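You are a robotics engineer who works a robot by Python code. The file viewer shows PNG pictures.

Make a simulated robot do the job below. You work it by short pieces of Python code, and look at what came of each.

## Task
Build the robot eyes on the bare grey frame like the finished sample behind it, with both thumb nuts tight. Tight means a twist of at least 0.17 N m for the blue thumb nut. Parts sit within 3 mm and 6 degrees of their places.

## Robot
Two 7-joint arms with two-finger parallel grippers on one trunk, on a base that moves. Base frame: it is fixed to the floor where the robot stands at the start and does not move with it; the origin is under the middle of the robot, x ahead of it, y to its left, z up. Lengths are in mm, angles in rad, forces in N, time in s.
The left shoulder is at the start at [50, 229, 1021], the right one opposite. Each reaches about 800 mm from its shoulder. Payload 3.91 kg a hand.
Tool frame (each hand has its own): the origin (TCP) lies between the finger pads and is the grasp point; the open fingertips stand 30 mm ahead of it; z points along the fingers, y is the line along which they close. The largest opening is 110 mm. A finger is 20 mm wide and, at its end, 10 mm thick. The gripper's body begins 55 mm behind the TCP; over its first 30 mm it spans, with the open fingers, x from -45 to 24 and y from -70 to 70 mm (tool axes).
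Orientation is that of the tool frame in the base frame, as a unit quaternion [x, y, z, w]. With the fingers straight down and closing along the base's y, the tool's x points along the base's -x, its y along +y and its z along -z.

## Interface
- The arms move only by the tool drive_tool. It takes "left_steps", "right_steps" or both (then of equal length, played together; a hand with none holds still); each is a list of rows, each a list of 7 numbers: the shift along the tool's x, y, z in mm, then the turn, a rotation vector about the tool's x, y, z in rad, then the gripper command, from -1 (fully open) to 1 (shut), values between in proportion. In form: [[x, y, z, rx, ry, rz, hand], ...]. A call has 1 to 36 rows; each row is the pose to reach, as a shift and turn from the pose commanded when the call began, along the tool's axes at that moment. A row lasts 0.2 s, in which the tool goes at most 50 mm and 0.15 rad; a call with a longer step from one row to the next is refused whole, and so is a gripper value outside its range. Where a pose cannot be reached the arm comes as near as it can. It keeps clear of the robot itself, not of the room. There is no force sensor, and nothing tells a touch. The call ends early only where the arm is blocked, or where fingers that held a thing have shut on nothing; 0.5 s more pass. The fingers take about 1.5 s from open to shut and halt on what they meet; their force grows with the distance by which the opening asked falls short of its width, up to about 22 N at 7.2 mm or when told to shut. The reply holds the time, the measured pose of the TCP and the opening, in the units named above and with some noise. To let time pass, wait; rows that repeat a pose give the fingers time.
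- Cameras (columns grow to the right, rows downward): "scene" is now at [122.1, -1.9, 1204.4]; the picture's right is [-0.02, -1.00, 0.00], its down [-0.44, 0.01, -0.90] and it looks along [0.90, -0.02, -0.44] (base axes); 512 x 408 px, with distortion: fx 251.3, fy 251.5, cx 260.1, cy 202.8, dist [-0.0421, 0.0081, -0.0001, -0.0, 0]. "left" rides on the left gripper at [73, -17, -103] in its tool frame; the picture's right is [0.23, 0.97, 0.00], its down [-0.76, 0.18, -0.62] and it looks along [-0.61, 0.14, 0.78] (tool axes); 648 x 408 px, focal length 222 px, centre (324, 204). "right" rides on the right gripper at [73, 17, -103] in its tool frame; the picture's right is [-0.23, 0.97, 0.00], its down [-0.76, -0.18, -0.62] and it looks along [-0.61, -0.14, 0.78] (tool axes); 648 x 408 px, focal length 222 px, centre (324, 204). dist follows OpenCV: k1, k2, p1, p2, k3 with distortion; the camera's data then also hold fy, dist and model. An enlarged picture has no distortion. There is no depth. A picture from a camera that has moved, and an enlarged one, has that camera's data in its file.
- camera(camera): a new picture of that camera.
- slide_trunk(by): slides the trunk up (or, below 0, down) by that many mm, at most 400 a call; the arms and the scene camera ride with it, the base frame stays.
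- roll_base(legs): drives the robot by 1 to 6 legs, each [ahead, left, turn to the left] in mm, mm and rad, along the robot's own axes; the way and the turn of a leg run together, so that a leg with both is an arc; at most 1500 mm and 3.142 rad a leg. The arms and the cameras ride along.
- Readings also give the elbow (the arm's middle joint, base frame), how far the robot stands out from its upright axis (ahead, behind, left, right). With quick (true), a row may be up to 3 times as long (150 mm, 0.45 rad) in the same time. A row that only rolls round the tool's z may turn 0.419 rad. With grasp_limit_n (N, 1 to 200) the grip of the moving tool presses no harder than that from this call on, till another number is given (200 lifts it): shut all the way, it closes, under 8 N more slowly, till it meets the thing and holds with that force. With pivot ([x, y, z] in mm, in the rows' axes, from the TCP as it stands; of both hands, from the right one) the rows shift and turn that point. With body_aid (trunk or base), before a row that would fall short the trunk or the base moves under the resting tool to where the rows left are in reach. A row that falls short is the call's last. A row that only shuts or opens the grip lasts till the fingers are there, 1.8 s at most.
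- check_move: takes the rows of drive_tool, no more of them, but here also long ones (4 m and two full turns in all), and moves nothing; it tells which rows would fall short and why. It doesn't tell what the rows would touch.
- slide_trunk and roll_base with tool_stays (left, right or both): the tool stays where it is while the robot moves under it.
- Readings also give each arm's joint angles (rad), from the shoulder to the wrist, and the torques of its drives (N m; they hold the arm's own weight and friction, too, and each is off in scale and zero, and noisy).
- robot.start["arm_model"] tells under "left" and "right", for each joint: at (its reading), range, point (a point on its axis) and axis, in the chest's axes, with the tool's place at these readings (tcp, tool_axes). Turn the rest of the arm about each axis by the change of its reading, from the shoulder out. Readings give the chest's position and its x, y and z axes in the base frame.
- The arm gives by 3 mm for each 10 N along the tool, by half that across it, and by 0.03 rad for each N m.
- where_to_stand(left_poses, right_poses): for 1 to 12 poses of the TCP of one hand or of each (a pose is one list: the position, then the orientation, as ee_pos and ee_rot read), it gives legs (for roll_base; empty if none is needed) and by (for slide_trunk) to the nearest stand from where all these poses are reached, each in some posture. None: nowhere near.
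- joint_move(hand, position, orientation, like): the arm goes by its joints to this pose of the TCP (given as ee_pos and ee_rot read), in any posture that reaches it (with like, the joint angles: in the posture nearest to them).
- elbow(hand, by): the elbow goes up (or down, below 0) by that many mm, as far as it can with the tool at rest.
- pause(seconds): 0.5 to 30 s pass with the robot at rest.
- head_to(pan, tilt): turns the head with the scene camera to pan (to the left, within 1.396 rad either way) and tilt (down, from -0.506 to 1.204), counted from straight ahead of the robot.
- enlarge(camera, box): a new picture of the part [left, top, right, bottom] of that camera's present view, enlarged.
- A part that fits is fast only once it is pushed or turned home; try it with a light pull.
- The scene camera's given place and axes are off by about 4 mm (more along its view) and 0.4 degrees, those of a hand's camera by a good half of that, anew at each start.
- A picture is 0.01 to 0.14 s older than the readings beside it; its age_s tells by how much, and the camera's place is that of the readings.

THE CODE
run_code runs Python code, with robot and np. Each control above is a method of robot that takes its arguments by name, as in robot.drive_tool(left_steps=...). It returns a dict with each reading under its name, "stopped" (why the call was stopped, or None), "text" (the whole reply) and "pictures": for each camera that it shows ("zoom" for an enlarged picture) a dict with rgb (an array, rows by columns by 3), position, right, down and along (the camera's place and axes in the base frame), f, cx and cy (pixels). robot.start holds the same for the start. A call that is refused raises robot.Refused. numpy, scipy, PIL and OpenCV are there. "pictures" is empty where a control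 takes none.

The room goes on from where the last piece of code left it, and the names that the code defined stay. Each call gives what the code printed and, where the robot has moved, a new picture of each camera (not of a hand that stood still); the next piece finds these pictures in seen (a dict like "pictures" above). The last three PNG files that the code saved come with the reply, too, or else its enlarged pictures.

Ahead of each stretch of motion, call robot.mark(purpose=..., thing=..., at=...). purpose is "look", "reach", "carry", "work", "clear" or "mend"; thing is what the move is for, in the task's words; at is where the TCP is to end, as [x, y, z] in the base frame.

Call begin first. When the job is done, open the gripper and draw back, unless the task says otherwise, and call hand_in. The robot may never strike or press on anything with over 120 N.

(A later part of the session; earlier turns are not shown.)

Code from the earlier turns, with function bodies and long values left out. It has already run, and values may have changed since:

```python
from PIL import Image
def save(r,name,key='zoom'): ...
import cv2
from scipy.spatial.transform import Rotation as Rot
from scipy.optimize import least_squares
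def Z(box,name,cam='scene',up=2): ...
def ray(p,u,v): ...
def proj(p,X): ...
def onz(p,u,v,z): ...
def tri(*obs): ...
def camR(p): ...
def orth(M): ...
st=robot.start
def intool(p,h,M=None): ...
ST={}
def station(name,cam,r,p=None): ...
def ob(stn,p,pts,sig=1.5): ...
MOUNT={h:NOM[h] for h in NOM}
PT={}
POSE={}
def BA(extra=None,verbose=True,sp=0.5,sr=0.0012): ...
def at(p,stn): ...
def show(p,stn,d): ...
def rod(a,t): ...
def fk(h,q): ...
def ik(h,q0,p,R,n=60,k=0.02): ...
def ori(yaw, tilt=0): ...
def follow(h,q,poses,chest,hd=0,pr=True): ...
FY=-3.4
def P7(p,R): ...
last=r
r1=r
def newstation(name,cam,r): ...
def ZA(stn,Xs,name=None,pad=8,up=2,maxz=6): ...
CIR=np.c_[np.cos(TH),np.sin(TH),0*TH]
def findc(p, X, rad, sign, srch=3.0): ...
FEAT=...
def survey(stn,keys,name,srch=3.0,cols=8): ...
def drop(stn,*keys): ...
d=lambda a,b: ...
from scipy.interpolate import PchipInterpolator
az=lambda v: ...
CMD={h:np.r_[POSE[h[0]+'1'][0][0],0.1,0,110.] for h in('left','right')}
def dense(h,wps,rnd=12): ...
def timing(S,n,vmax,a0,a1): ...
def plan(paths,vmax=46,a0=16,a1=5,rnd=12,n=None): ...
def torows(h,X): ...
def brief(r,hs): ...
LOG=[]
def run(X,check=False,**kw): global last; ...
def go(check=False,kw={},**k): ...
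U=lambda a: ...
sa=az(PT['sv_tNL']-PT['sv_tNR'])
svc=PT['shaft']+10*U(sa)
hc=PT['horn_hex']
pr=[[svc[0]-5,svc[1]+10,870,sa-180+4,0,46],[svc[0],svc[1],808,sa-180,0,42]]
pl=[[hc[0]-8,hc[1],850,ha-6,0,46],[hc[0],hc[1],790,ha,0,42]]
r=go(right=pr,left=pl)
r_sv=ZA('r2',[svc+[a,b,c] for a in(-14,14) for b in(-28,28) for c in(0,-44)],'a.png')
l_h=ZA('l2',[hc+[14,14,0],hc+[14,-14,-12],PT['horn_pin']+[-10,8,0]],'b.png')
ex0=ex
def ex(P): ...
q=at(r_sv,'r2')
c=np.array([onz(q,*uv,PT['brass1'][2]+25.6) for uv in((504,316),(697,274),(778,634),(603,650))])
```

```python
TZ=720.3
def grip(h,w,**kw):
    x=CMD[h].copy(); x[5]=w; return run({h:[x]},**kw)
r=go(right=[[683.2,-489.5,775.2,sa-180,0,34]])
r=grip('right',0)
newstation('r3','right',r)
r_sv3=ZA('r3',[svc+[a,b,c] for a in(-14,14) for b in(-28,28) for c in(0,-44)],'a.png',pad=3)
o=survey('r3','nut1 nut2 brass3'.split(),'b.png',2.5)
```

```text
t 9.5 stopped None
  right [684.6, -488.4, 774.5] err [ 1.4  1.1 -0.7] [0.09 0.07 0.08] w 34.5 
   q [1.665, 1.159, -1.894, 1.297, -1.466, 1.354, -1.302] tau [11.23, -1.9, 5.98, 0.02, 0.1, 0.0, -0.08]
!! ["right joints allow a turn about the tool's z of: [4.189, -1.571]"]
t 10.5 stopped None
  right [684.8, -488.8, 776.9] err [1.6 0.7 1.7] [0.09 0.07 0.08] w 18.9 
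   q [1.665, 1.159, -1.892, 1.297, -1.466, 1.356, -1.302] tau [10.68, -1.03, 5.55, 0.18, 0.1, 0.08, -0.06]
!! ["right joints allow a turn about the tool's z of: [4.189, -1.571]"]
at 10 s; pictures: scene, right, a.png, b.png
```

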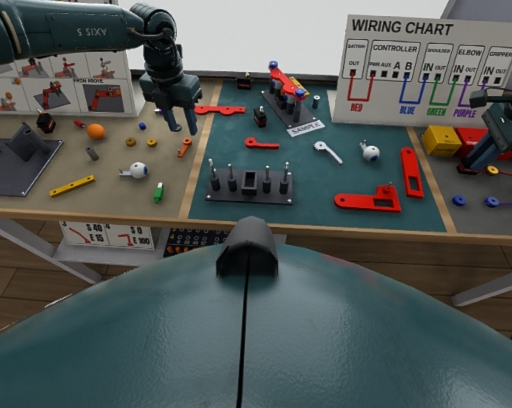

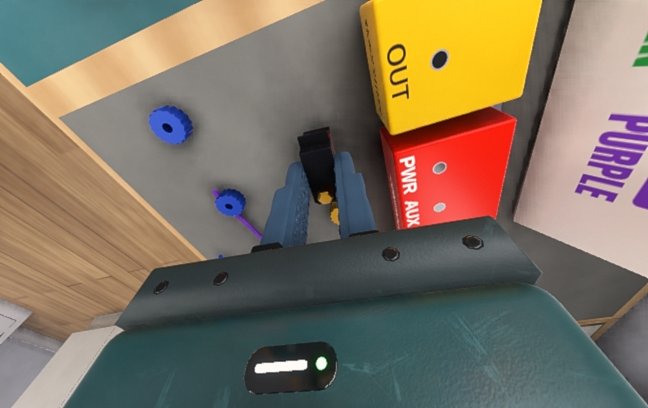

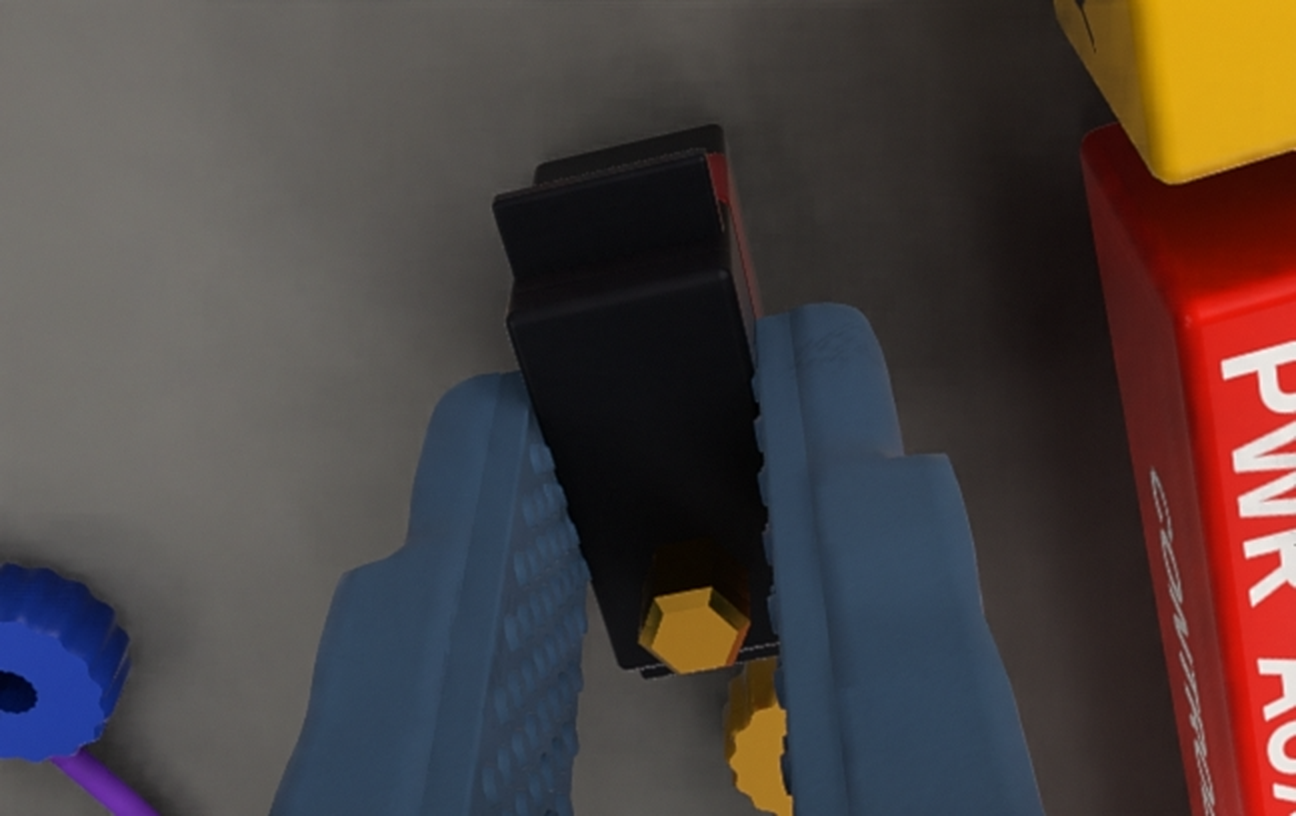

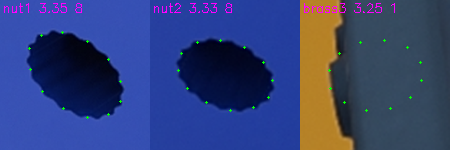

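```python
drop('r3','brass3')
ob('r3',r_sv3,{'F+-@r3':(523,371),'F++@r3':(756,318)},5)
for s in ST:
    if ST[s]['cam']!='scene': ST[s]['sp']=0.7
BA(ex)
T3=POSE['r3'][0]; print(T3[0],PT['nut1']); tz=PT['nut1'][2]-11
q=at(r_sv3,'r3')
for n,uv,z in(('b1',(537,165),.3),('b2',(722,123),.3),('t1',(506,319),35.7),('t2',(727,270),35.7),('t3',(619,670),35.7),('sh',(694.3,640.8),45),('sh44',(694.3,640.8),44),('tab',(492,203),29),('tab2',(708,153),29)):
    X=onz(q,*uv,tz+z); print(n,X,T3[1].T@(X-T3[0]))
def fkw(h,r):
    x,R,_,_=fk(h,r[h+'_joint angles']); A=np.array(r['chest axes']).T; return np.array(r['chest position'])+A@x,x
for r_ in [r1]+LOG: print(fkw('right',r_),r_['right_ee_pos'],r_['chest position'])
```

```text
left [ 1.94 -3.54 -0.99] [-0.18 -0.18  0.09] sd [0.31 0.21 0.58] [0.06 0.05 0.06]
right [1.29 1.79 0.15] [-0.15  0.08 -0.04] sd [0.34 0.23 0.58]
scene [3.31 0.6  3.3 ] [0.1  0.17 0.07] sd [0.9  0.91 0.9 ] finger [ 9.55  1.07 29.66] rms 0.2982945734270814
bad []
[ 684.4  -488.8   776.15] [ 596.78 -429.15  731.46]
b1 [ 677.83 -468.55  720.76] [18.99 -9.39 55.43]
b2 [ 696.97 -471.47  720.76] [18.9   9.97 55.4 ]
t1 [ 677.87 -468.41  756.16] [19.19 -9.42 20.03]
t2 [ 696.85 -471.15  756.16] [19.26  9.75 20.  ]
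t3 [ 671.89 -506.95  756.16] [-19.81  -9.68  19.97]
sh [ 682.78 -499.62  765.46] [-10.96  -0.    10.67]
sh44 [ 682.51 -500.34  764.46] [-11.71  -0.17  11.67]
tab [ 679.43 -461.01  749.46] [26.72 -8.95 26.74]
tab2 [ 698.08 -463.74  749.46] [26.76  9.9  26.71]
(array([ 545.47, -229.24, 1065.96]), array([ 346.44, -231.16,   44.77])) [545.0, -231.0, 1065.4] [198.6, 1.3, 1021.3]
(array([ 685.07, -488.46,  807.72]), array([ 485.19, -490.63, -213.58])) [684.6, -490.0, 808.0] [199.0, 1.3, 1021.3]
(array([ 684.75, -487.36,  775.46]), array([ 484.87, -489.56, -245.7 ])) [684.6, -488.4, 774.5] [199.0, 1.3, 1021.2]
(array([ 684.77, -487.13,  776.19]), array([ 484.96, -489.38, -245.11])) [684.8, -488.8, 776.9] [198.9, 1.4, 1021.2]
at 10 s; pictures: none, as the robot has not moved
```

```python
def brief(r,hs):
    print('t',r['t'],'stopped',r['stopped'])
    for h in hs:
        e=Rot.from_matrix(Rot.from_quat(r[h+'_ee_rot']).as_matrix()@ori(*CMD[h][3:5]).T).as_rotvec()
        print(' ',h,r[h+'_ee_pos'],'err',np.array(r[h+'_ee_pos'])-CMD[h][:3],'fk',fkw(h,r)[0]-CMD[h][:3],'deg',np.degrees(e),'w',r[h+'_grip_width'],'\n   q',r[h+'_joint angles'],'tau',r[h+'_joint torques'])
st=dict(st); st["left joints allow a turn about the tool's z of"]=0; st["right joints allow a turn about the tool's z of"]=0
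def frame():
    global O,FY,TZ
    O=(PT['pL']+PT['pR'])/2; FY=az(PT['pLL']-PT['pRR'])-90; TZ=PT['pL'][2]-81; O[2]=TZ
frame(); print(O,FY)
FW=lambda x,y,z: O+x*U(FY)+y*U(FY+90)+[0,0,z]
inh=np.array([-0.45,0.15,55.7]); yw=FY-180
t=FW(10,0,28+6)-ori(yw)@inh
c=CMD['right']
robot.mark(purpose='carry',thing='servo',at=[float(t[0]),float(t[1]),782])
r=go(right=[[c[0]-3,c[1]+5,850,c[3],0,0],[t[0]+6,t[1]-110,905,yw+12,0,0],[t[0],t[1],900,yw,0,0],[*t,yw,0,0]],rnd=16)
newstation('r4','right',r)
r_4=ZA('r4',[FW(a,b,28) for a in(-15,38) for b in(-20,20)],'a.png',pad=3)
```

```text
[625.51  18.   720.37] -3.4968124475793587
t 13.7 stopped stopped in row 14 (right hand): the held thing left the tool; the commanded pose is now the measured one
  right [637.8, -33.2, 903.0] err [  1.85 -50.71  92.93] fk [  3.19 -49.72  92.64] deg [-0.11  0.12  5.33] w 0.1 
   q [1.904, 0.34, -1.759, 1.655, -1.262, 1.477, 1.239] tau [13.38, 0.15, 6.77, -0.7, -0.01, -0.04, -0.07]
!! ['stopped in row 14 (right hand): the held thing left the tool; the commanded pose is now the measured one']
at 14 s; pictures: scene, right, a.png
```

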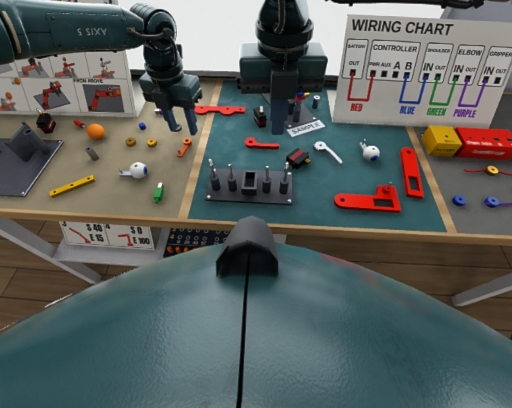

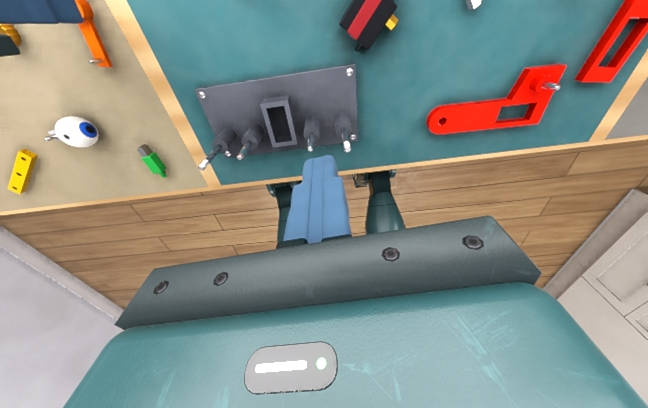

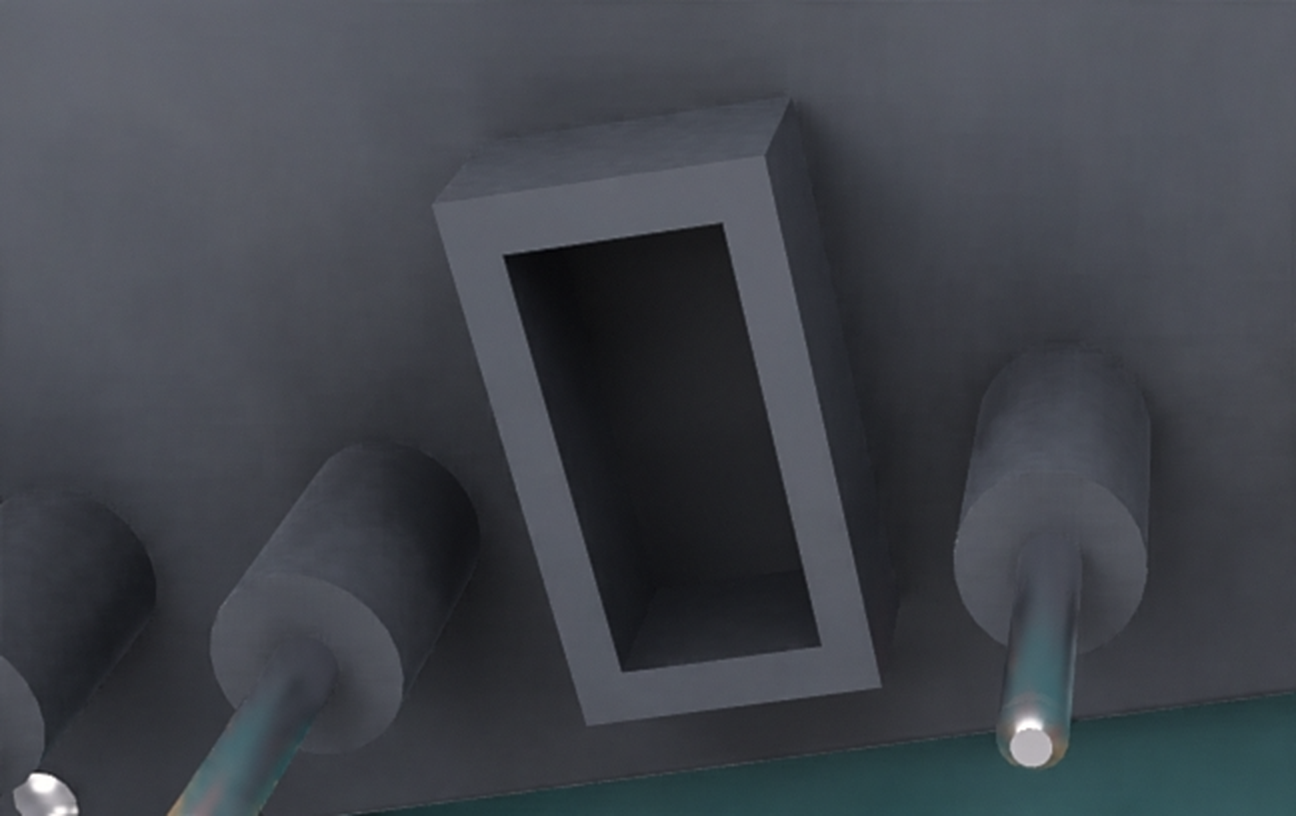

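```python
r4=r; Rm=Rot.from_quat(r['right_ee_rot']).as_matrix(); CMD['right']=np.r_[r['right_ee_pos'],az(-Rm[:,0])-360 if az(-Rm[:,0])>0 else az(-Rm[:,0]),0,0]; print(CMD)
ob('r4',r_4,dict(oFL=(434,205),oFR=(765,155),oNR=(880,686),oNL=(587,726),iFL=(504,255),iFR=(723,223),iNR=(820,646),iNL=(622,672)))
o=survey('r4','pLL pL pR pRR scFL scFR armhex eye1 link1 link2 link3 horn_pin'.split(),'a.png',2.5,6)
BA(ex); frame(); print(O,FY,POSE['r4'][0][0])
q=at(ST['r4']['pic'],'r4'); c=onz(q,366,18,740); print(c)
newstation('s4','scene',r); POSE['s4']=POSE['s1']
s_4=ZA('s4',[c+[60,60,0],c-[60,60,0]],'b.png')
r_4b=Z([325,0,425,63],'c.png','right'); r_4b=at(r_4b,'r4')
```

```text
{'left': array([772.54, 176.05, 790.  , 164.11,   0.  ,  42.  ]), 'right': array([ 637.8 ,  -33.2 ,  903.  , -178.17,    0.  ,    0.  ])}
left [ 1.89 -3.58 -1.04] [-0.16 -0.17  0.11] sd [0.29 0.21 0.57] [0.06 0.05 0.06]
right [1.03 1.66 0.08] [-0.04  0.11 -0.07] sd [0.29 0.19 0.55]
scene [3.57 0.36 3.22] [0.06 0.15 0.08] sd [0.88 0.9  0.88] finger [ 9.55  1.06 29.67] rms 1.3751405756632529
bad [('r1', 'pLL', array([-3.,  1.])), ('l2', 'horn_pin', array([ 0.5, -3.3])), ('r4', 'pLL', array([-9.3, 16.3])), ('r4', 'pL', array([ 1.9, 19.4])), ('r4', 'pRR', array([-0.3, -2.9]))]
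[625.33  17.97 720.17] -3.670435821993749 [637.97 -33.24 902.78]
[711.07 -89.   740.  ]
at 14 s; pictures: a.png, b.png, c.png
```

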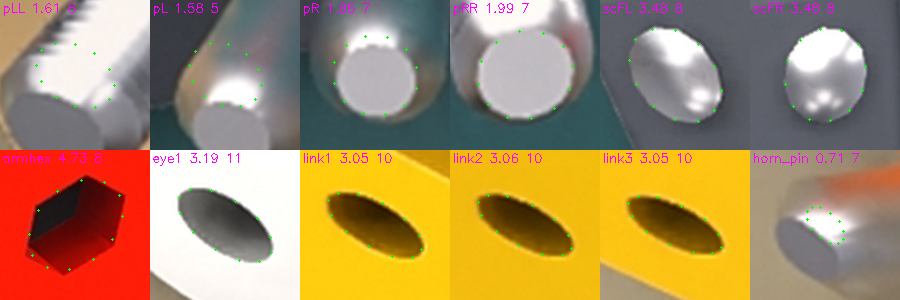

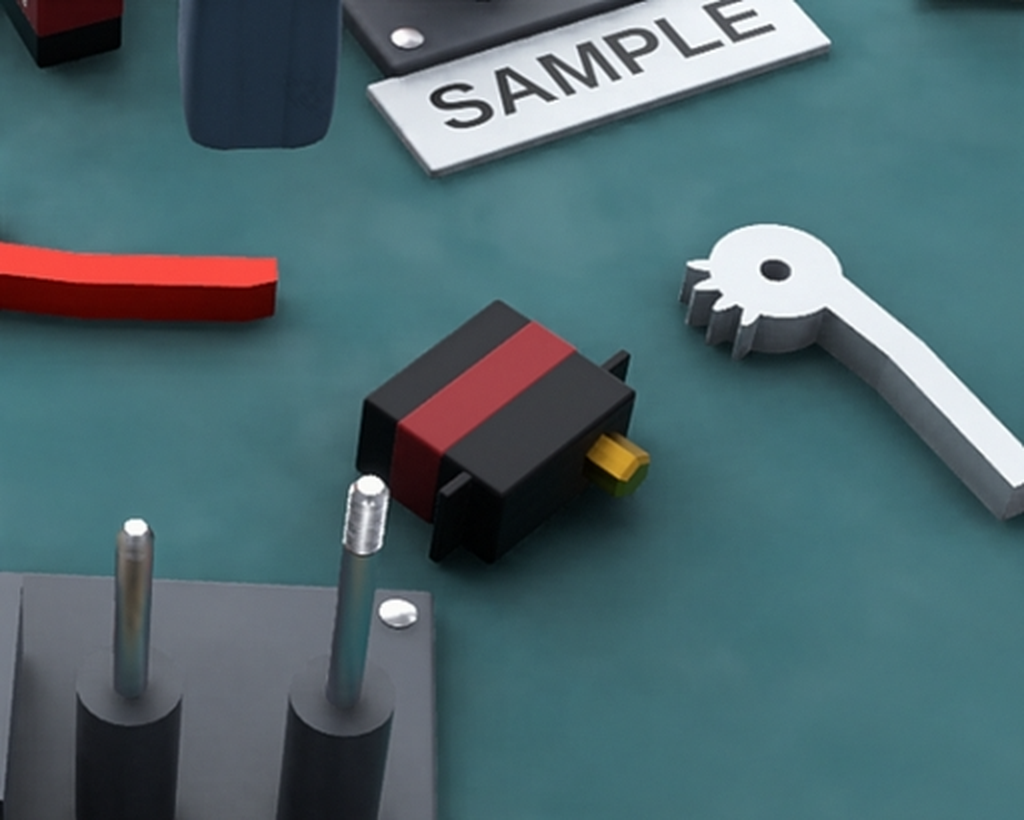

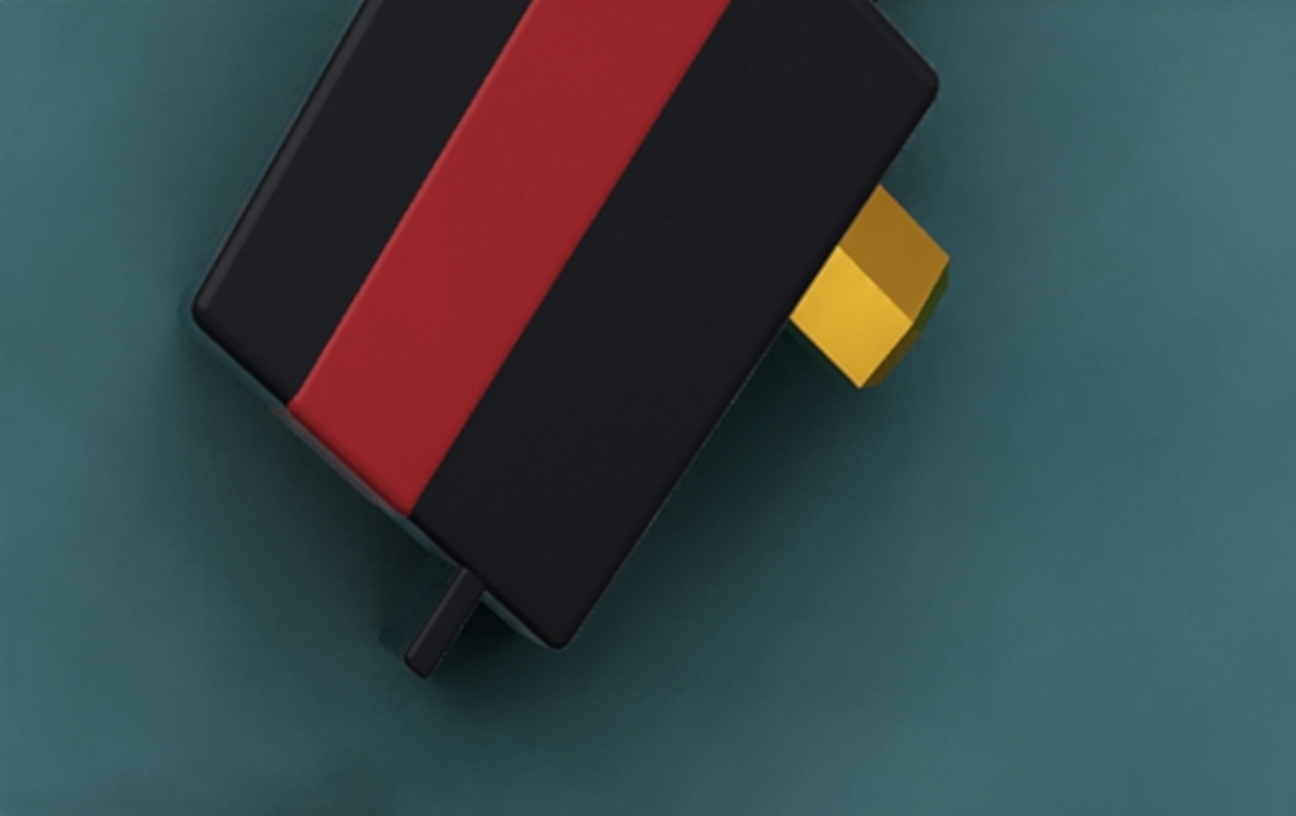

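```python
drop('r4','pLL','pL','horn_pin'); BA(ex); frame(); print(O,FY,POSE['r4'][0][0]); POSE['s4']=POSE['s1']
z=TZ+19.7
A=show(r_4b,'r4',dict(botN=(190,314,z),topN=(561,654,z),topF=(942,83,z),tab1=(403,661,z-.3),tab2=(426,680,z-.3),hex=(920,322,TZ+14.5)))
B=show(s_4,'s4',dict(botN=(364,402,z),botF=(497,299,z),topF=(636,393,z),topN=(501,495,z),wjaw=(775,270,TZ+10),wtip=(1010,485,TZ+10),wteeth=(690,262,TZ+10),wteeth2=(742,325,TZ+10),rjaw=(277,282,TZ+10),plateFR=(431,592,TZ+6),label=(433,172,TZ+2)))
print(az(A['topN']-A['botN']),az(A['topF']-A['topN']),az(B['topF']-B['topN']))
a=ST['s2']['pic']['rgb'].astype(float); b=ST['s4']['pic']['rgb'].astype(float)
Image.fromarray(np.clip(abs(a-b)*3,0,255).astype(np.uint8)[60:250]).resize((1024,380)).save('a.png')
print(LOG[-1]['text'])
```

```text
left [ 1.97 -3.57 -1.16] [-0.17 -0.18  0.09] sd [0.29 0.21 0.57] [0.06 0.05 0.06]
right [1.27 1.69 0.03] [-0.1   0.11 -0.06] sd [0.29 0.19 0.55]
scene [3.43 0.48 3.03] [0.08 0.16 0.07] sd [0.88 0.9  0.88] finger [ 9.56  1.1  29.67] rms 0.3114615344679467
bad []
[625.29  18.01 720.59] -3.518253165245156 [638.28 -33.2  902.47]
botN [711.43 -64.59 740.29]
topN [686.04 -89.25 740.29]
topF [ 713.59 -117.41  740.29]
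tab1 [687.92 -77.43 739.99]
tab2 [686.38 -79.03 739.99]
hex [ 700.54 -117.29  735.09]
botN [710.18 -64.72 740.29]
botF [738.21 -92.62 740.29]
topF [ 712.62 -117.23  740.29]
topN [686.17 -88.99 740.29]
wjaw [ 756.81 -151.98  730.59]
wtip [ 697.81 -189.21  730.59]
wteeth [ 759.12 -134.96  730.59]
wteeth2 [ 741.07 -143.22  730.59]
rjaw [753.23 -50.5  730.59]
plateFR [674.14 -76.46 726.59]
label [795.03 -86.01 722.59]
-135.83270957813505 -45.62945651193469 -46.871938334073626
t: 13.7
left_ee_pos: [772.0, 176.1, 791.1]
left_ee_rot: [0.99, -0.138, 0.002, -0.001]
left_grip_width: 41.8
left_joint angles: [1.754, 0.422, -2.054, 1.187, -1.251, 1.264, 0.394]
left_joint torques: [16.02, 0.68, 4.92, -1.64, -0.04, 0.0, 0.21]
left_elbow: [533.3, 340.1, 1062.7]
right_ee_pos: [637.8, -33.2, 903.0]
right_ee_rot: [1.0, 0.016, -0.001, 0.001]
right_grip_width: 0.1
right_joint angles: [1.904, 0.34, -1.759, 1.655, -1.262, 1.477, 1.239]
right_joint torques: [13.38, 0.15, 6.77, -0.7, -0.01, -0.04, -0.07]
right_elbow: [531.8, -314.5, 1114.5]
right joints allow a turn about the tool's z of: [2.269, -4.189]
trunk travel left (down, up): [-241.0, 262.0]
robot x, y, heading: [197.1, 3.3, -0.002]
stands out: [675.0, 295.0, 414.0, 375.0]
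chest position: [199.0, 1.0, 1021.1]
chest axes: [[1.0, 0.0016, 0.0], [-0.0016, 1.0, 0.0004], [0.0, -0.0004, 1.0]]
head pan, tilt: [0.0, 0.979]
stopped in row 14 (right hand): the held thing left the tool; the commanded pose is now the measured one
at 14 s; pictures: a.png
```

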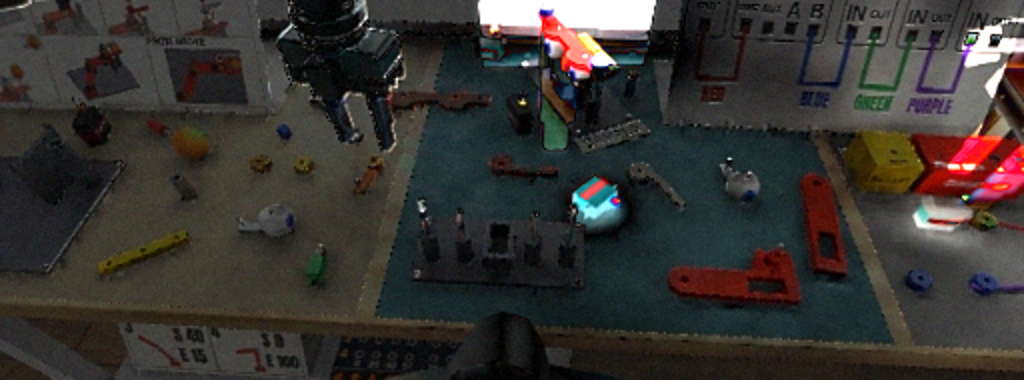

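```python
T4=POSE['r4'][0]; CMD['right']=np.r_[T4[0],az(-T4[1][:,0]),0,0]; print(CMD['right'],T4[1][:,2])
ua=-135.7; svm=(A['botN']+A['topF'])/2; svm[2]=TZ
edge=svm-18*U(ua)          # bottom edge on the mat
al_=32; tcp_pick=edge+23.3*U(ua)+[0,0,37.7]; Rp=ori(ua,-al_)
e_tool=Rp.T@(edge-tcp_pick); print(tcp_pick,e_tool,Rp[:,2])
pre=tcp_pick-Rp[:,2]*30
path=[[*(tcp_pick-Rp[:,2]*85+[10,-5,45]),ua-5,-al_+4,68],[*(tcp_pick-Rp[:,2]*60),ua,-al_,68],[*pre,ua,-al_,68]]
yf=30; Rf=ori(yf,47); edge2=np.array([668,-124,TZ+.3]); tcp_put=edge2-Rf@e_tool
chest=np.array(last['chest position'])
follow('right',last['right_joint angles'],[('w',w[:3],ori(*w[3:5])) for w in path]+[('pick',tcp_pick,Rp),('mid',(tcp_pick+tcp_put)/2+[0,0,20],ori(-53,8)),('put',tcp_put,Rf),('up',tcp_put+[0,0,50],ori(0,15)),('regrasp',(660,-128,764),ori(-60)),('pocket',(635,17,800),ori(-3.5))],chest)
# simple hand model for clearance checks
def boxpts(lo,hi,st_=5):
    ax=[np.linspace(a,b,max(2,int((b-a)/st_)+1)) for a,b in zip(lo,hi)]; G=np.stack(np.meshgrid(*ax),-1).reshape(-1,3)
    return G[((G==lo)|(G==hi)).any(1)]
def handpts(h,w,fingers=True):
    P=[boxpts((-24,-62,-115),(24,62,-55)),boxpts((-45,-22,-110),(-24,22,-55))]
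    P+=[42*CIR+[0,0,z] for z in range(-115,-160,-6)]+[62*CIR+[0,0,z] for z in range(-155,-230,-8)]
    P.append(MOUNT[h][0]+boxpts((-21,-21,-28),(21,21,2))@MOUNT[h][1].T)
    for s in(1,-1):
        P.append(boxpts((-11,w/2,-75),(11,w/2+16,-45))*[1,s,1])
        if fingers: P+=[boxpts((-10,w/2,3),(10,w/2+10.5,30),3)*[1,s,1],boxpts((-10,w/2,-45),(10,w/2+15.5,3),3)*[1,s,1]]
    return np.vstack(P)
def cyl(c,rad,top): return lambda P: np.hypot(np.maximum(np.linalg.norm(P[:,:2]-np.array(c)[:2],axis=1)-rad,0),np.maximum(P[:,2]-top,0))
def box(c,a,hx,hy,top): return lambda P: np.linalg.norm(np.maximum(np.c_[abs((P-np.r_[c[:2],0])@U(a))-hx,abs((P-np.r_[c[:2],0])@U(a+90))-hy,P[:,2]-top],0),axis=1)
OBST={'table':lambda P:P[:,2]-TZ,'plate':box(FW(12,0,0),FY,43,91,TZ+6),'wjaw':box(np.array([728,-168,0]),30,45,15,TZ+10),'redL':box(np.array([597,-235,0]),-3,35,78,TZ+10),'redLpin':cyl((622,-283),10,TZ+40),'eye2':cyl(PT['eye2'],18,TZ+30),'rjaw':box(np.array([762,-10,0]),-3,22,45,TZ+10),'servoB':cyl((846,-3),30,TZ+58)}
for k in('pLL','pL','pR','pRR'): OBST[k]=cyl(PT[k],3,PT[k][2]); OBST[k+'post']=cyl(PT[k],9,TZ+43)
def clear(h,X,n=5,fingers=True,skip=()):
    best={}
    for x in X:
        P=x[:3]+handpts(h,x[5],fingers)@ori(*x[3:5]).T
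        for k,f in OBST.items():
            if k not in skip: best[k]=min(best.get(k,1e9),f(P).min())
    print('clearance',[(k,round(float(v),1)) for k,v in sorted(best.items(),key=lambda a:a[1])[:n]])
clear('right',plan({'right':path+[[*tcp_pick,ua,-al_,64]]},vmax=15)['right'])
def flip(n=30):
    out=[]
    for i in range(1,n+1):
        s=i/n; s=s-np.sin(2*np.pi*s)/(2*np.pi)*.3
        y=ua+(yf-ua)*s; tl=-al_+(47+al_)*s; e=edge+(edge2-edge)*s+[0,0,13*np.sin(np.pi*s)**.7 if s<1 else 0]
        out.append(np.r_[e-ori(y,tl)@e_tool,y,tl,0])
    return np.array(out)
F=flip(); F2=F.copy(); F2[:,5]=40; clear('right',F2)
print(robot.check_move(right_steps=torows('right',plan({'right':path})['right']))['text'])
```

```text
[ 638.28  -33.2   902.47 -178.12    0.      0.  ] [-0. -0. -1.]
[708.72 -94.7  758.29] [-0.22 -0.   44.32] [ 0.38  0.37 -0.85]
w          [1.81, 0.84, -1.78, 1.97, -1.66, 1.04, 0.49] err 0.0 0.0 elbow [ 465.29 -445.79 1068.54]
w          [1.66, 0.83, -1.85, 1.97, -1.85, 0.84, 0.48] err 0.0 0.0 elbow [ 471.68 -444.04 1035.49]
w          [1.61, 0.77, -1.86, 1.9, -1.9, 0.8, 0.5] err 0.0 0.0 elbow [ 484.85 -430.08 1023.71]
pick       [1.55, 0.71, -1.88, 1.82, -1.94, 0.76, 0.51] err 0.0 0.0 elbow [ 496.75 -415.03 1010.79]
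mid        [1.76, 0.46, -2.01, 1.69, -1.56, 1.28, -1.0] err 0.0 0.0 elbow [ 531.63 -348.17 1067.48]
put        [1.55, 0.96, -2.1, 2.23, -2.83, 0.76, -1.76] err 0.0 0.0 elbow [ 441.8  -471.12 1007.36]
up         [1.83, 0.68, -2.0, 2.04, -1.77, 1.19, -1.75] err 0.0 0.0 elbow [ 494.56 -409.63 1077.48]
regrasp    [1.69, 0.56, -1.94, 1.72, -1.51, 1.26, -0.96] err 0.0 0.0 elbow [ 519.98 -377.73 1045.94]
pocket     [1.69, 0.18, -1.82, 1.58, -1.45, 1.35, -1.72] err 0.0 0.0 elbow [ 555.5  -265.81 1054.2 ]
clearance [('table', 7.0), ('plate', 8.4), ('wjaw', 17.8), ('pRR', 25.6), ('rjaw', 34.7)]
clearance [('pRR', 0.0), ('table', 2.6), ('plate', 12.7), ('redL', 14.7), ('pR', 19.6)]
every row is in reach
at 14 s; pictures: scene
```

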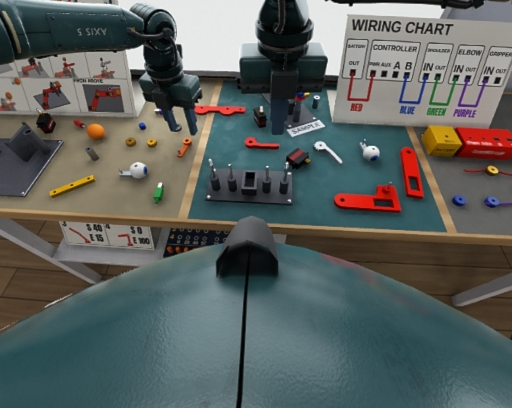

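```python
def flip(yf,edge2,n=26,tf=47,lift=14):
    out=[]
    for i in range(1,n+1):
        s=i/n; s=s-np.sin(2*np.pi*s)/(2*np.pi)*.4
        y=ua+(yf-ua)*s; tl=-al_+(tf+al_)*s; e=edge+(edge2-edge)*(1-(1-s)**2)*min(1,s*8)+[0,0,lift*np.sin(np.pi*s)**.7 if i<n else 0]
        out.append(np.r_[e-ori(y,tl)@e_tool,y,tl,0])
    return np.array(out)
qp,_=follow('right',last['right_joint angles'],[('w',w[:3],ori(*w[3:5])) for w in path]+[('pick',tcp_pick,Rp)],chest,pr=False)
for yf,e2 in((20,(685,-130)),(30,(690,-125)),(40,(695,-120)),(-225,(650,-120)),(-235,(660,-115)),(-215,(640,-118))):
    F=flip(yf,np.r_[e2,TZ+.3]); F2=F.copy(); F2[:,5]=40; print(yf,e2); clear('right',F2)
    q_,w=follow('right',qp,[('',x[:3],ori(*x[3:5])) for x in F],chest,pr=False); print('  ',q_,max(w))
robot.mark(purpose='mend',thing='fallen servo',at=[float(v) for v in tcp_pick])
r=go(right=path)
newstation('r5','right',r)
r_5=ZA('r5',[svm+[a,b,10] for a in(-35,35) for b in(-35,35)],'a.png',pad=3)
```

```text
20 (685, -130)
clearance [('pRR', 0.6), ('table', 2.6), ('wjaw', 11.1), ('plate', 15.8), ('redL', 22.7)]
   [ 1.5   0.89 -2.03  2.2  -2.83  0.94 -1.63] 0.021859976647465924
30 (690, -125)
clearance [('pRR', 0.0), ('table', 2.6), ('wjaw', 10.7), ('plate', 16.1), ('redL', 18.3)]
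   [ 1.68  0.88 -2.22  2.15 -2.83  0.68 -1.67] 0.039638395401691603
40 (695, -120)
clearance [('table', 2.6), ('pRR', 4.3), ('wjaw', 8.5), ('redL', 12.0), ('plate', 16.4)]
   [ 1.74  0.89 -2.29  2.08 -2.76  0.44 -1.84] 0.008257626461804718
-225 (650, -120)
clearance [('eye2', 0.0), ('table', 2.6), ('redL', 6.9), ('pRR', 7.6), ('plate', 11.7)]
   [ 1.37  0.56 -1.7   1.1  -0.83  1.54  1.21] 0.0016447796393147418
-235 (660, -115)
clearance [('eye2', 0.0), ('table', 2.6), ('pRR', 7.0), ('plate', 12.8), ('redL', 14.3)]
   [ 1.35  0.63 -1.65  1.18 -0.83  1.42  1.35] 0.0019365636973212204
-215 (640, -118)
clearance [('table', 2.6), ('redL', 5.3), ('pRR', 7.7), ('plate', 11.3), ('eye2', 12.2)]
   [ 1.39  0.48 -1.73  1.04 -0.84  1.64  1.09] 0.0013917364604880164
t 16.4 stopped None
  right [697.3, -104.8, 783.6] err [-0.04  1.   -0.14] fk [ 0.16  1.82 -0.51] deg [ 0.03  0.07 -0.17] w 67.8 
   q [1.602, 0.768, -1.862, 1.899, -1.904, 0.798, 0.504] tau [12.65, -0.7, 6.93, 0.87, -0.21, -0.42, 0.0]
at 16 s; pictures: scene, right, a.png
```

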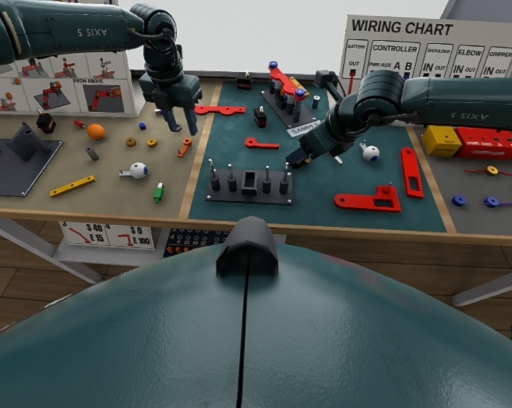

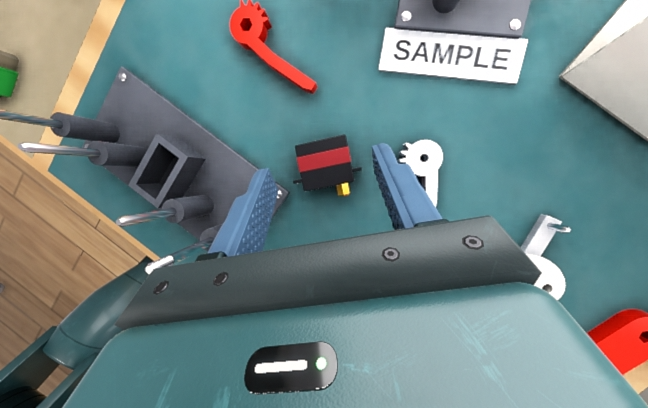

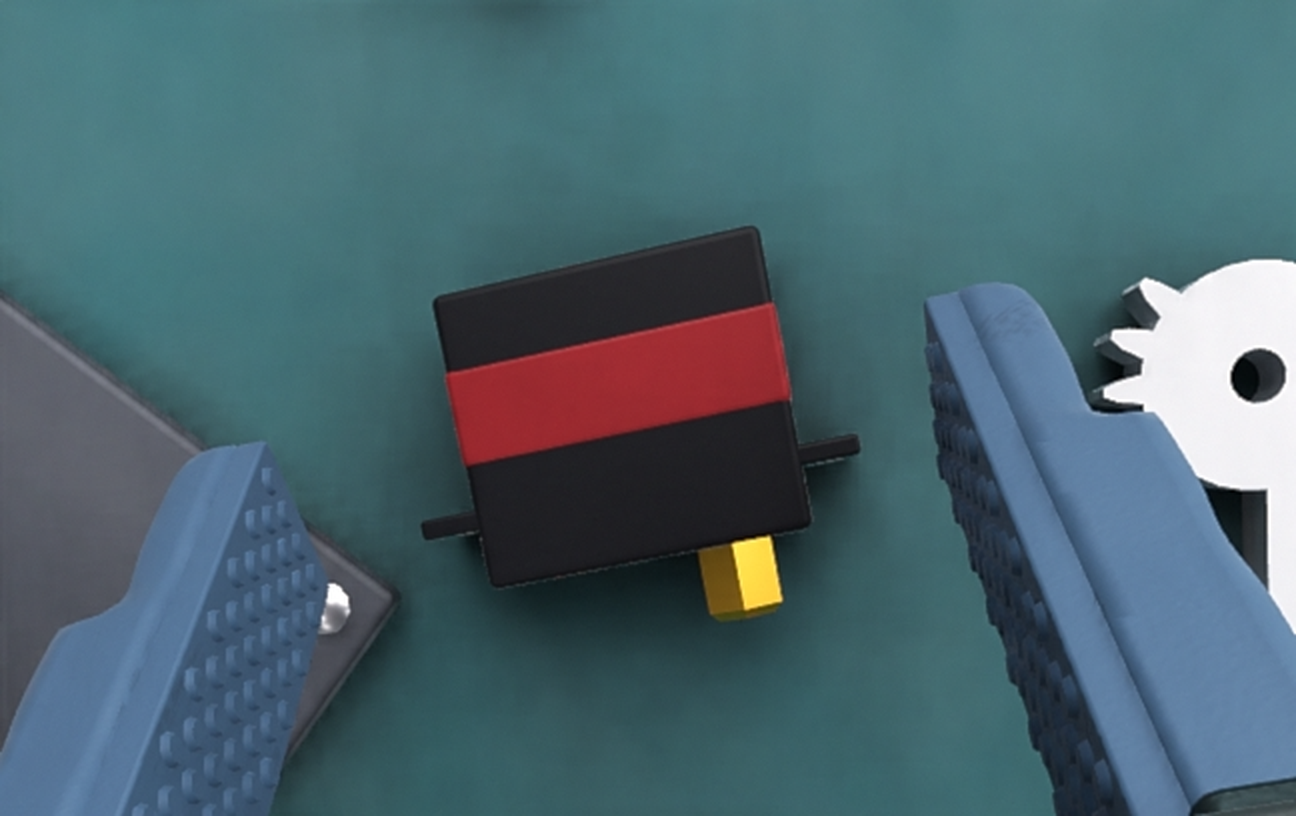

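```python
def pnp(p,h,L,uv,x0,prior=None):
    q=intool(p,h,MOUNT); L=np.array(L,float); uv=np.array(uv,float); t0,R0=x0
    def res(x):
        r=(proj(q,t0+x[:3]+L@(Rot.from_rotvec(x[3:]).as_matrix()@R0).T)-uv).ravel()/1.5
        return np.r_[r,x/np.array(prior)] if prior is not None else r
    s=least_squares(res,np.zeros(6),x_scale=[1,1,1,.02,.02,.02]); print('pnp shift',s.x[:3],'deg',np.degrees(s.x[3:]),'res',np.round(s.fun,1))
    return t0+s.x[:3],Rot.from_rotvec(s.x[3:]).as_matrix()@R0
o=survey('r5','scFL jaw'.split(),'b.png',2.5)
ob('r5',r_5,{'F+-@r5':(265,443),'F++@r5':(924,298),'F--@r5':(329,586)},4)
BA(ex,False); frame(); T=POSE['r5'][0]; print(T[0]-CMD['right'][:3],TZ)
q=at(r_5,'r5'); z=TZ+19.7
for n,uv in dict(botN=(432,297),botF=(758,224),topF=(813,526),topN=(491,589),tabN=(419,522),tabF=(858,433)).items():
    X=onz(q,*uv,z); print(n,X,T[1].T@(X-T[0]))
def flip(yf,edge2,n=28,tf=47,lift=14,pw=2.2,ye=.8):
    out=[]
    for i in range(1,n+1):
        s=i/n; sm=lambda s:(s:=np.clip(s,0,1))-np.sin(2*np.pi*s)/(2*np.pi)*.4
        y=ua+(yf-ua)*sm((s-.03)/ye); tl=float(PchipInterpolator([0,.06,.4,.65,.92,1],[-al_,-al_,-8,10,tf-4,tf])(s))
        e=edge+(edge2-edge)*sm((s-.05)/.7)+[0,0,lift*np.sin(np.pi*s)**.7 if i<n else 0]
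        out.append(np.r_[e-ori(y,tl)@e_tool,y,tl,0])
    return np.array(out)
for yf,e2 in((25,(690,-125)),(35,(690,-120)),(44,(700,-110)),(35,(670,-125))):
    F=flip(yf,np.r_[e2,TZ+.3],34); F2=F.copy(); F2[:,5]=40; F2[-1,5]=66; print(yf,e2); clear('right',F2)
    q_,w=follow('right',qp,[('',x[:3],ori(*x[3:5])) for x in F],chest,pr=False); print('  ',q_,max(w),np.radians(np.linalg.norm(np.diff(F[:,3:5],axis=0),axis=1).max()))
newstation('s5','scene',r); POSE['s5']=POSE['s1']; cp=POSE['r5'][1][0]
s_5=ZA('s5',[cp+[0,50,50],cp-[0,90,110]],None)
im=s_5['im'].copy()
for uv in proj(s_5,T[0]+handpts('right',68)[::3]@T[1].T): cv2.circle(im,(int(uv[0]),int(uv[1])),1,(255,255,0),-1)
Image.fromarray(im).save('a.png'); del ST['s5'],ST['s4'],ST['s2']
```

```text
[-0.07  0.75 -0.32] 720.7500240284627
botN [711.68 -64.35 740.45] [ 10.07 -19.13  56.95]
botF [739.17 -92.73 740.45] [10.06 20.37 56.89]
topF [ 713.74 -117.44  740.45] [-20.01  20.41  38.13]
topN [686.04 -89.02 740.45] [-20.12 -19.27  38.11]
tabN [688.04 -77.16 740.45] [-11.9  -26.4   43.25]
tabF [ 725.58 -115.76  740.45] [-11.81  27.44  43.24]
25 (690, -125)
clearance [('wjaw', 0.0), ('table', 2.6), ('plate', 15.0), ('pRR', 17.9), ('redL', 24.2)]
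   [ 1.48  0.92 -1.99  2.17 -2.79  0.84 -1.76] 0.012705594352505989 0.14846423239031822
35 (690, -120)
clearance [('wjaw', 0.1), ('table', 2.6), ('redL', 13.6), ('plate', 15.4), ('pRR', 19.4)]
   [ 1.43  0.98 -1.91  2.13 -2.65  0.65 -2.06] 0.012705594352505989 0.1572006461296796
44 (700, -110)
clearance [('wjaw', 1.2), ('table', 2.6), ('plate', 11.1), ('redL', 12.2), ('pRR', 20.8)]
   [ 1.41  0.97 -1.87  2.03 -2.39  0.51 -2.42] 0.012705594352505989 0.16508545658400578
35 (670, -125)
clearance [('table', 2.6), ('wjaw', 6.2), ('plate', 15.7), ('pRR', 16.7), ('redL', 21.2)]
   [ 1.43  1.02 -1.94  2.2  -2.71  0.67 -2.02] 0.012705594352505989 0.1572006461296796
at 16 s; pictures: b.png, a.png
```

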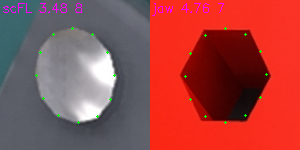

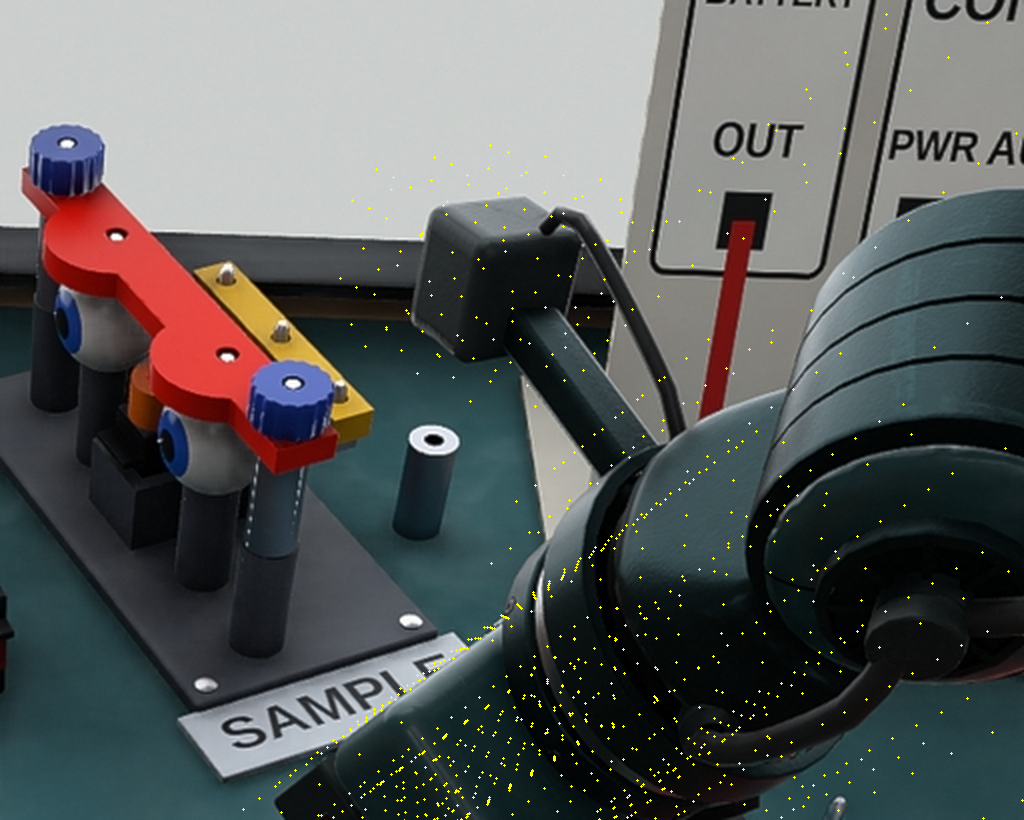

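```python
def handpts(h,w,fingers=True):
    P=[boxpts((-24,-62,-115),(24,62,-55)),boxpts((-45,-22,-110),(-24,22,-55))]
    P+=[42*CIR+[0,0,z] for z in range(-115,-160,-6)]+[62*CIR+[0,0,z] for z in range(-155,-230,-8)]
    P.append(MOUNT[h][0]+boxpts((-15,-15,-28),(15,15,0))@MOUNT[h][1].T)
    for s in(1,-1):
        P.append(boxpts((-11,w/2,-75),(11,w/2+16,-45))*[1,s,1])
        if fingers: P+=[boxpts((-10,w/2,3),(10,w/2+10.5,30),3)*[1,s,1],boxpts((-10,w/2,-45),(10,w/2+15.5,3),3)*[1,s,1]]
    return np.vstack(P)
tp=tcp_pick+[0,-0.5,0.3]
r=go(right=[[*tp,ua,-al_,58]])
r=grip('right',0)
def ZH(h,box,name=None):
    return intool(Z(box,name,h),h,MOUNT)
BX=[260,135,400,223]
h6=ZH('right',BX,'a.png')
F=flip(35,np.r_[672,-121,TZ+.3],36); F2=F.copy(); F2[:,5]=40; F2[-1,5]=62; clear('right',F2)
```

```text
t 17.6 stopped None
  right [708.8, -95.6, 758.6] err [ 0.08 -0.4   0.01] fk [ 0.58  0.88 -0.66] deg [-0.    0.06 -0.07] w 57.0 
   q [1.545, 0.709, -1.868, 1.819, -1.941, 0.763, 0.506] tau [13.36, 0.1, 6.7, 1.43, -0.19, -0.43, -0.08]
t 18.4 stopped None
  right [708.8, -95.8, 758.7] err [ 0.08 -0.6   0.11] fk [0.71 1.05 0.15] deg [-0.    0.06 -0.07] w 39.2 
   q [1.545, 0.71, -1.866, 1.82, -1.941, 0.763, 0.506] tau [13.34, -0.32, 6.65, 1.22, -0.1, -0.42, -0.04]
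clearance [('table', 2.6), ('wjaw', 10.3), ('pRR', 14.7), ('plate', 15.8), ('redL', 22.5)]
at 18 s; pictures: scene, right, a.png
```

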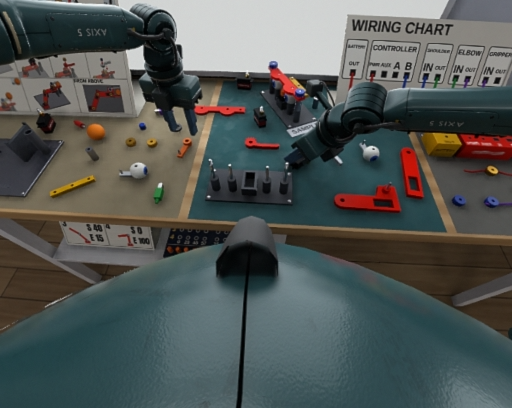

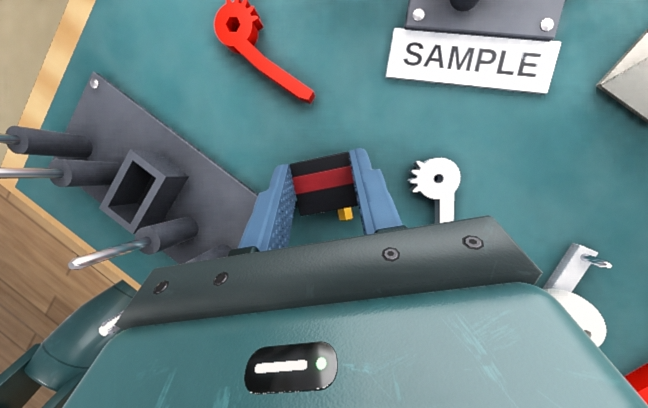

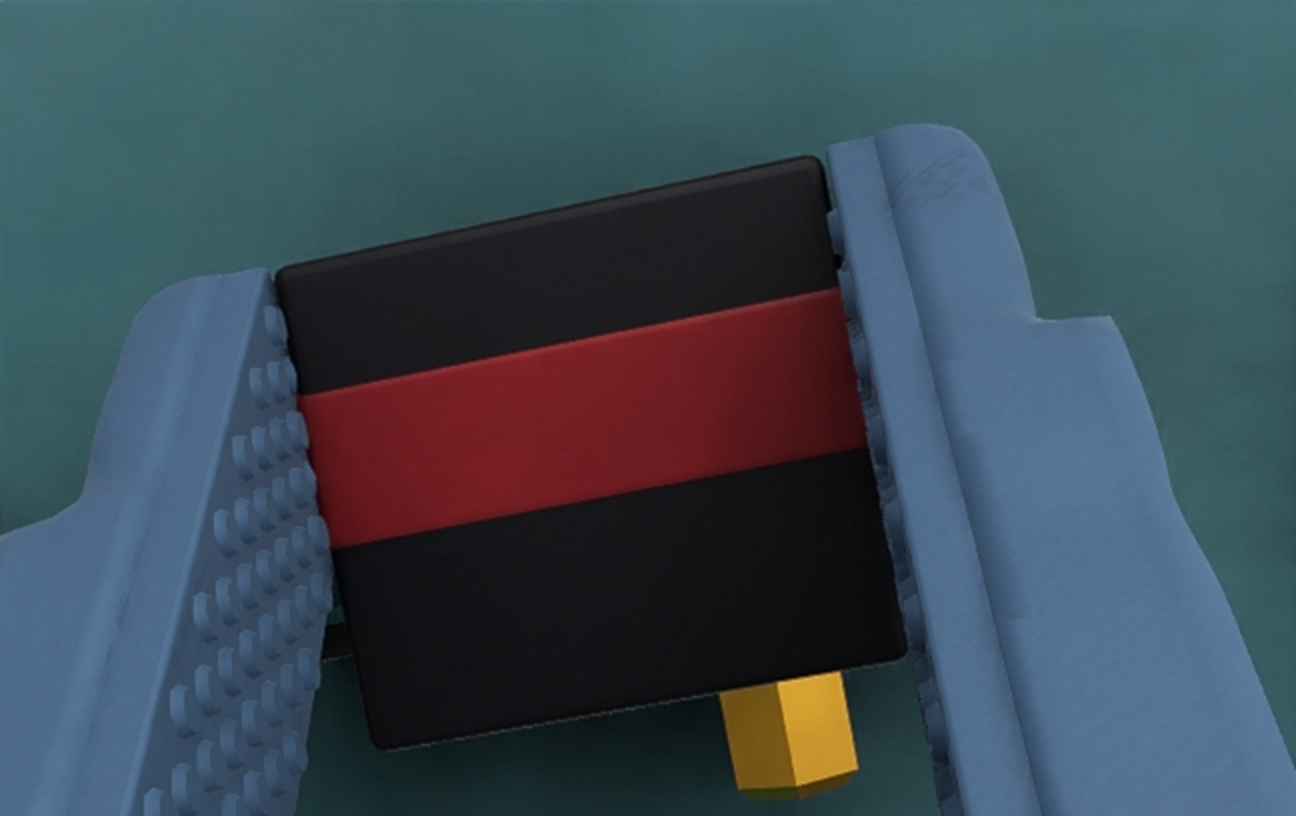

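```python
F[:,:3]+=[0,-.5,.3]
robot.mark(purpose='mend',thing='fallen servo',at=[float(v) for v in F[-1,:3]])
r=run({'right':F[:12]})
h7=ZH('right',BX,'a.png')
```

```text
t 21.2 stopped None
  right [708.2, -105.3, 776.1] err [ 0.48 -0.76 -0.77] fk [ 0.44 -0.47 -1.49] deg [-0.18  0.15  0.17] w 39.2 
   q [1.602, 0.538, -1.805, 1.47, -1.332, 1.21, -0.904] tau [15.16, -0.62, 6.52, 0.17, 0.37, -0.07, -0.04]
at 21 s; pictures: scene, right, a.png
```

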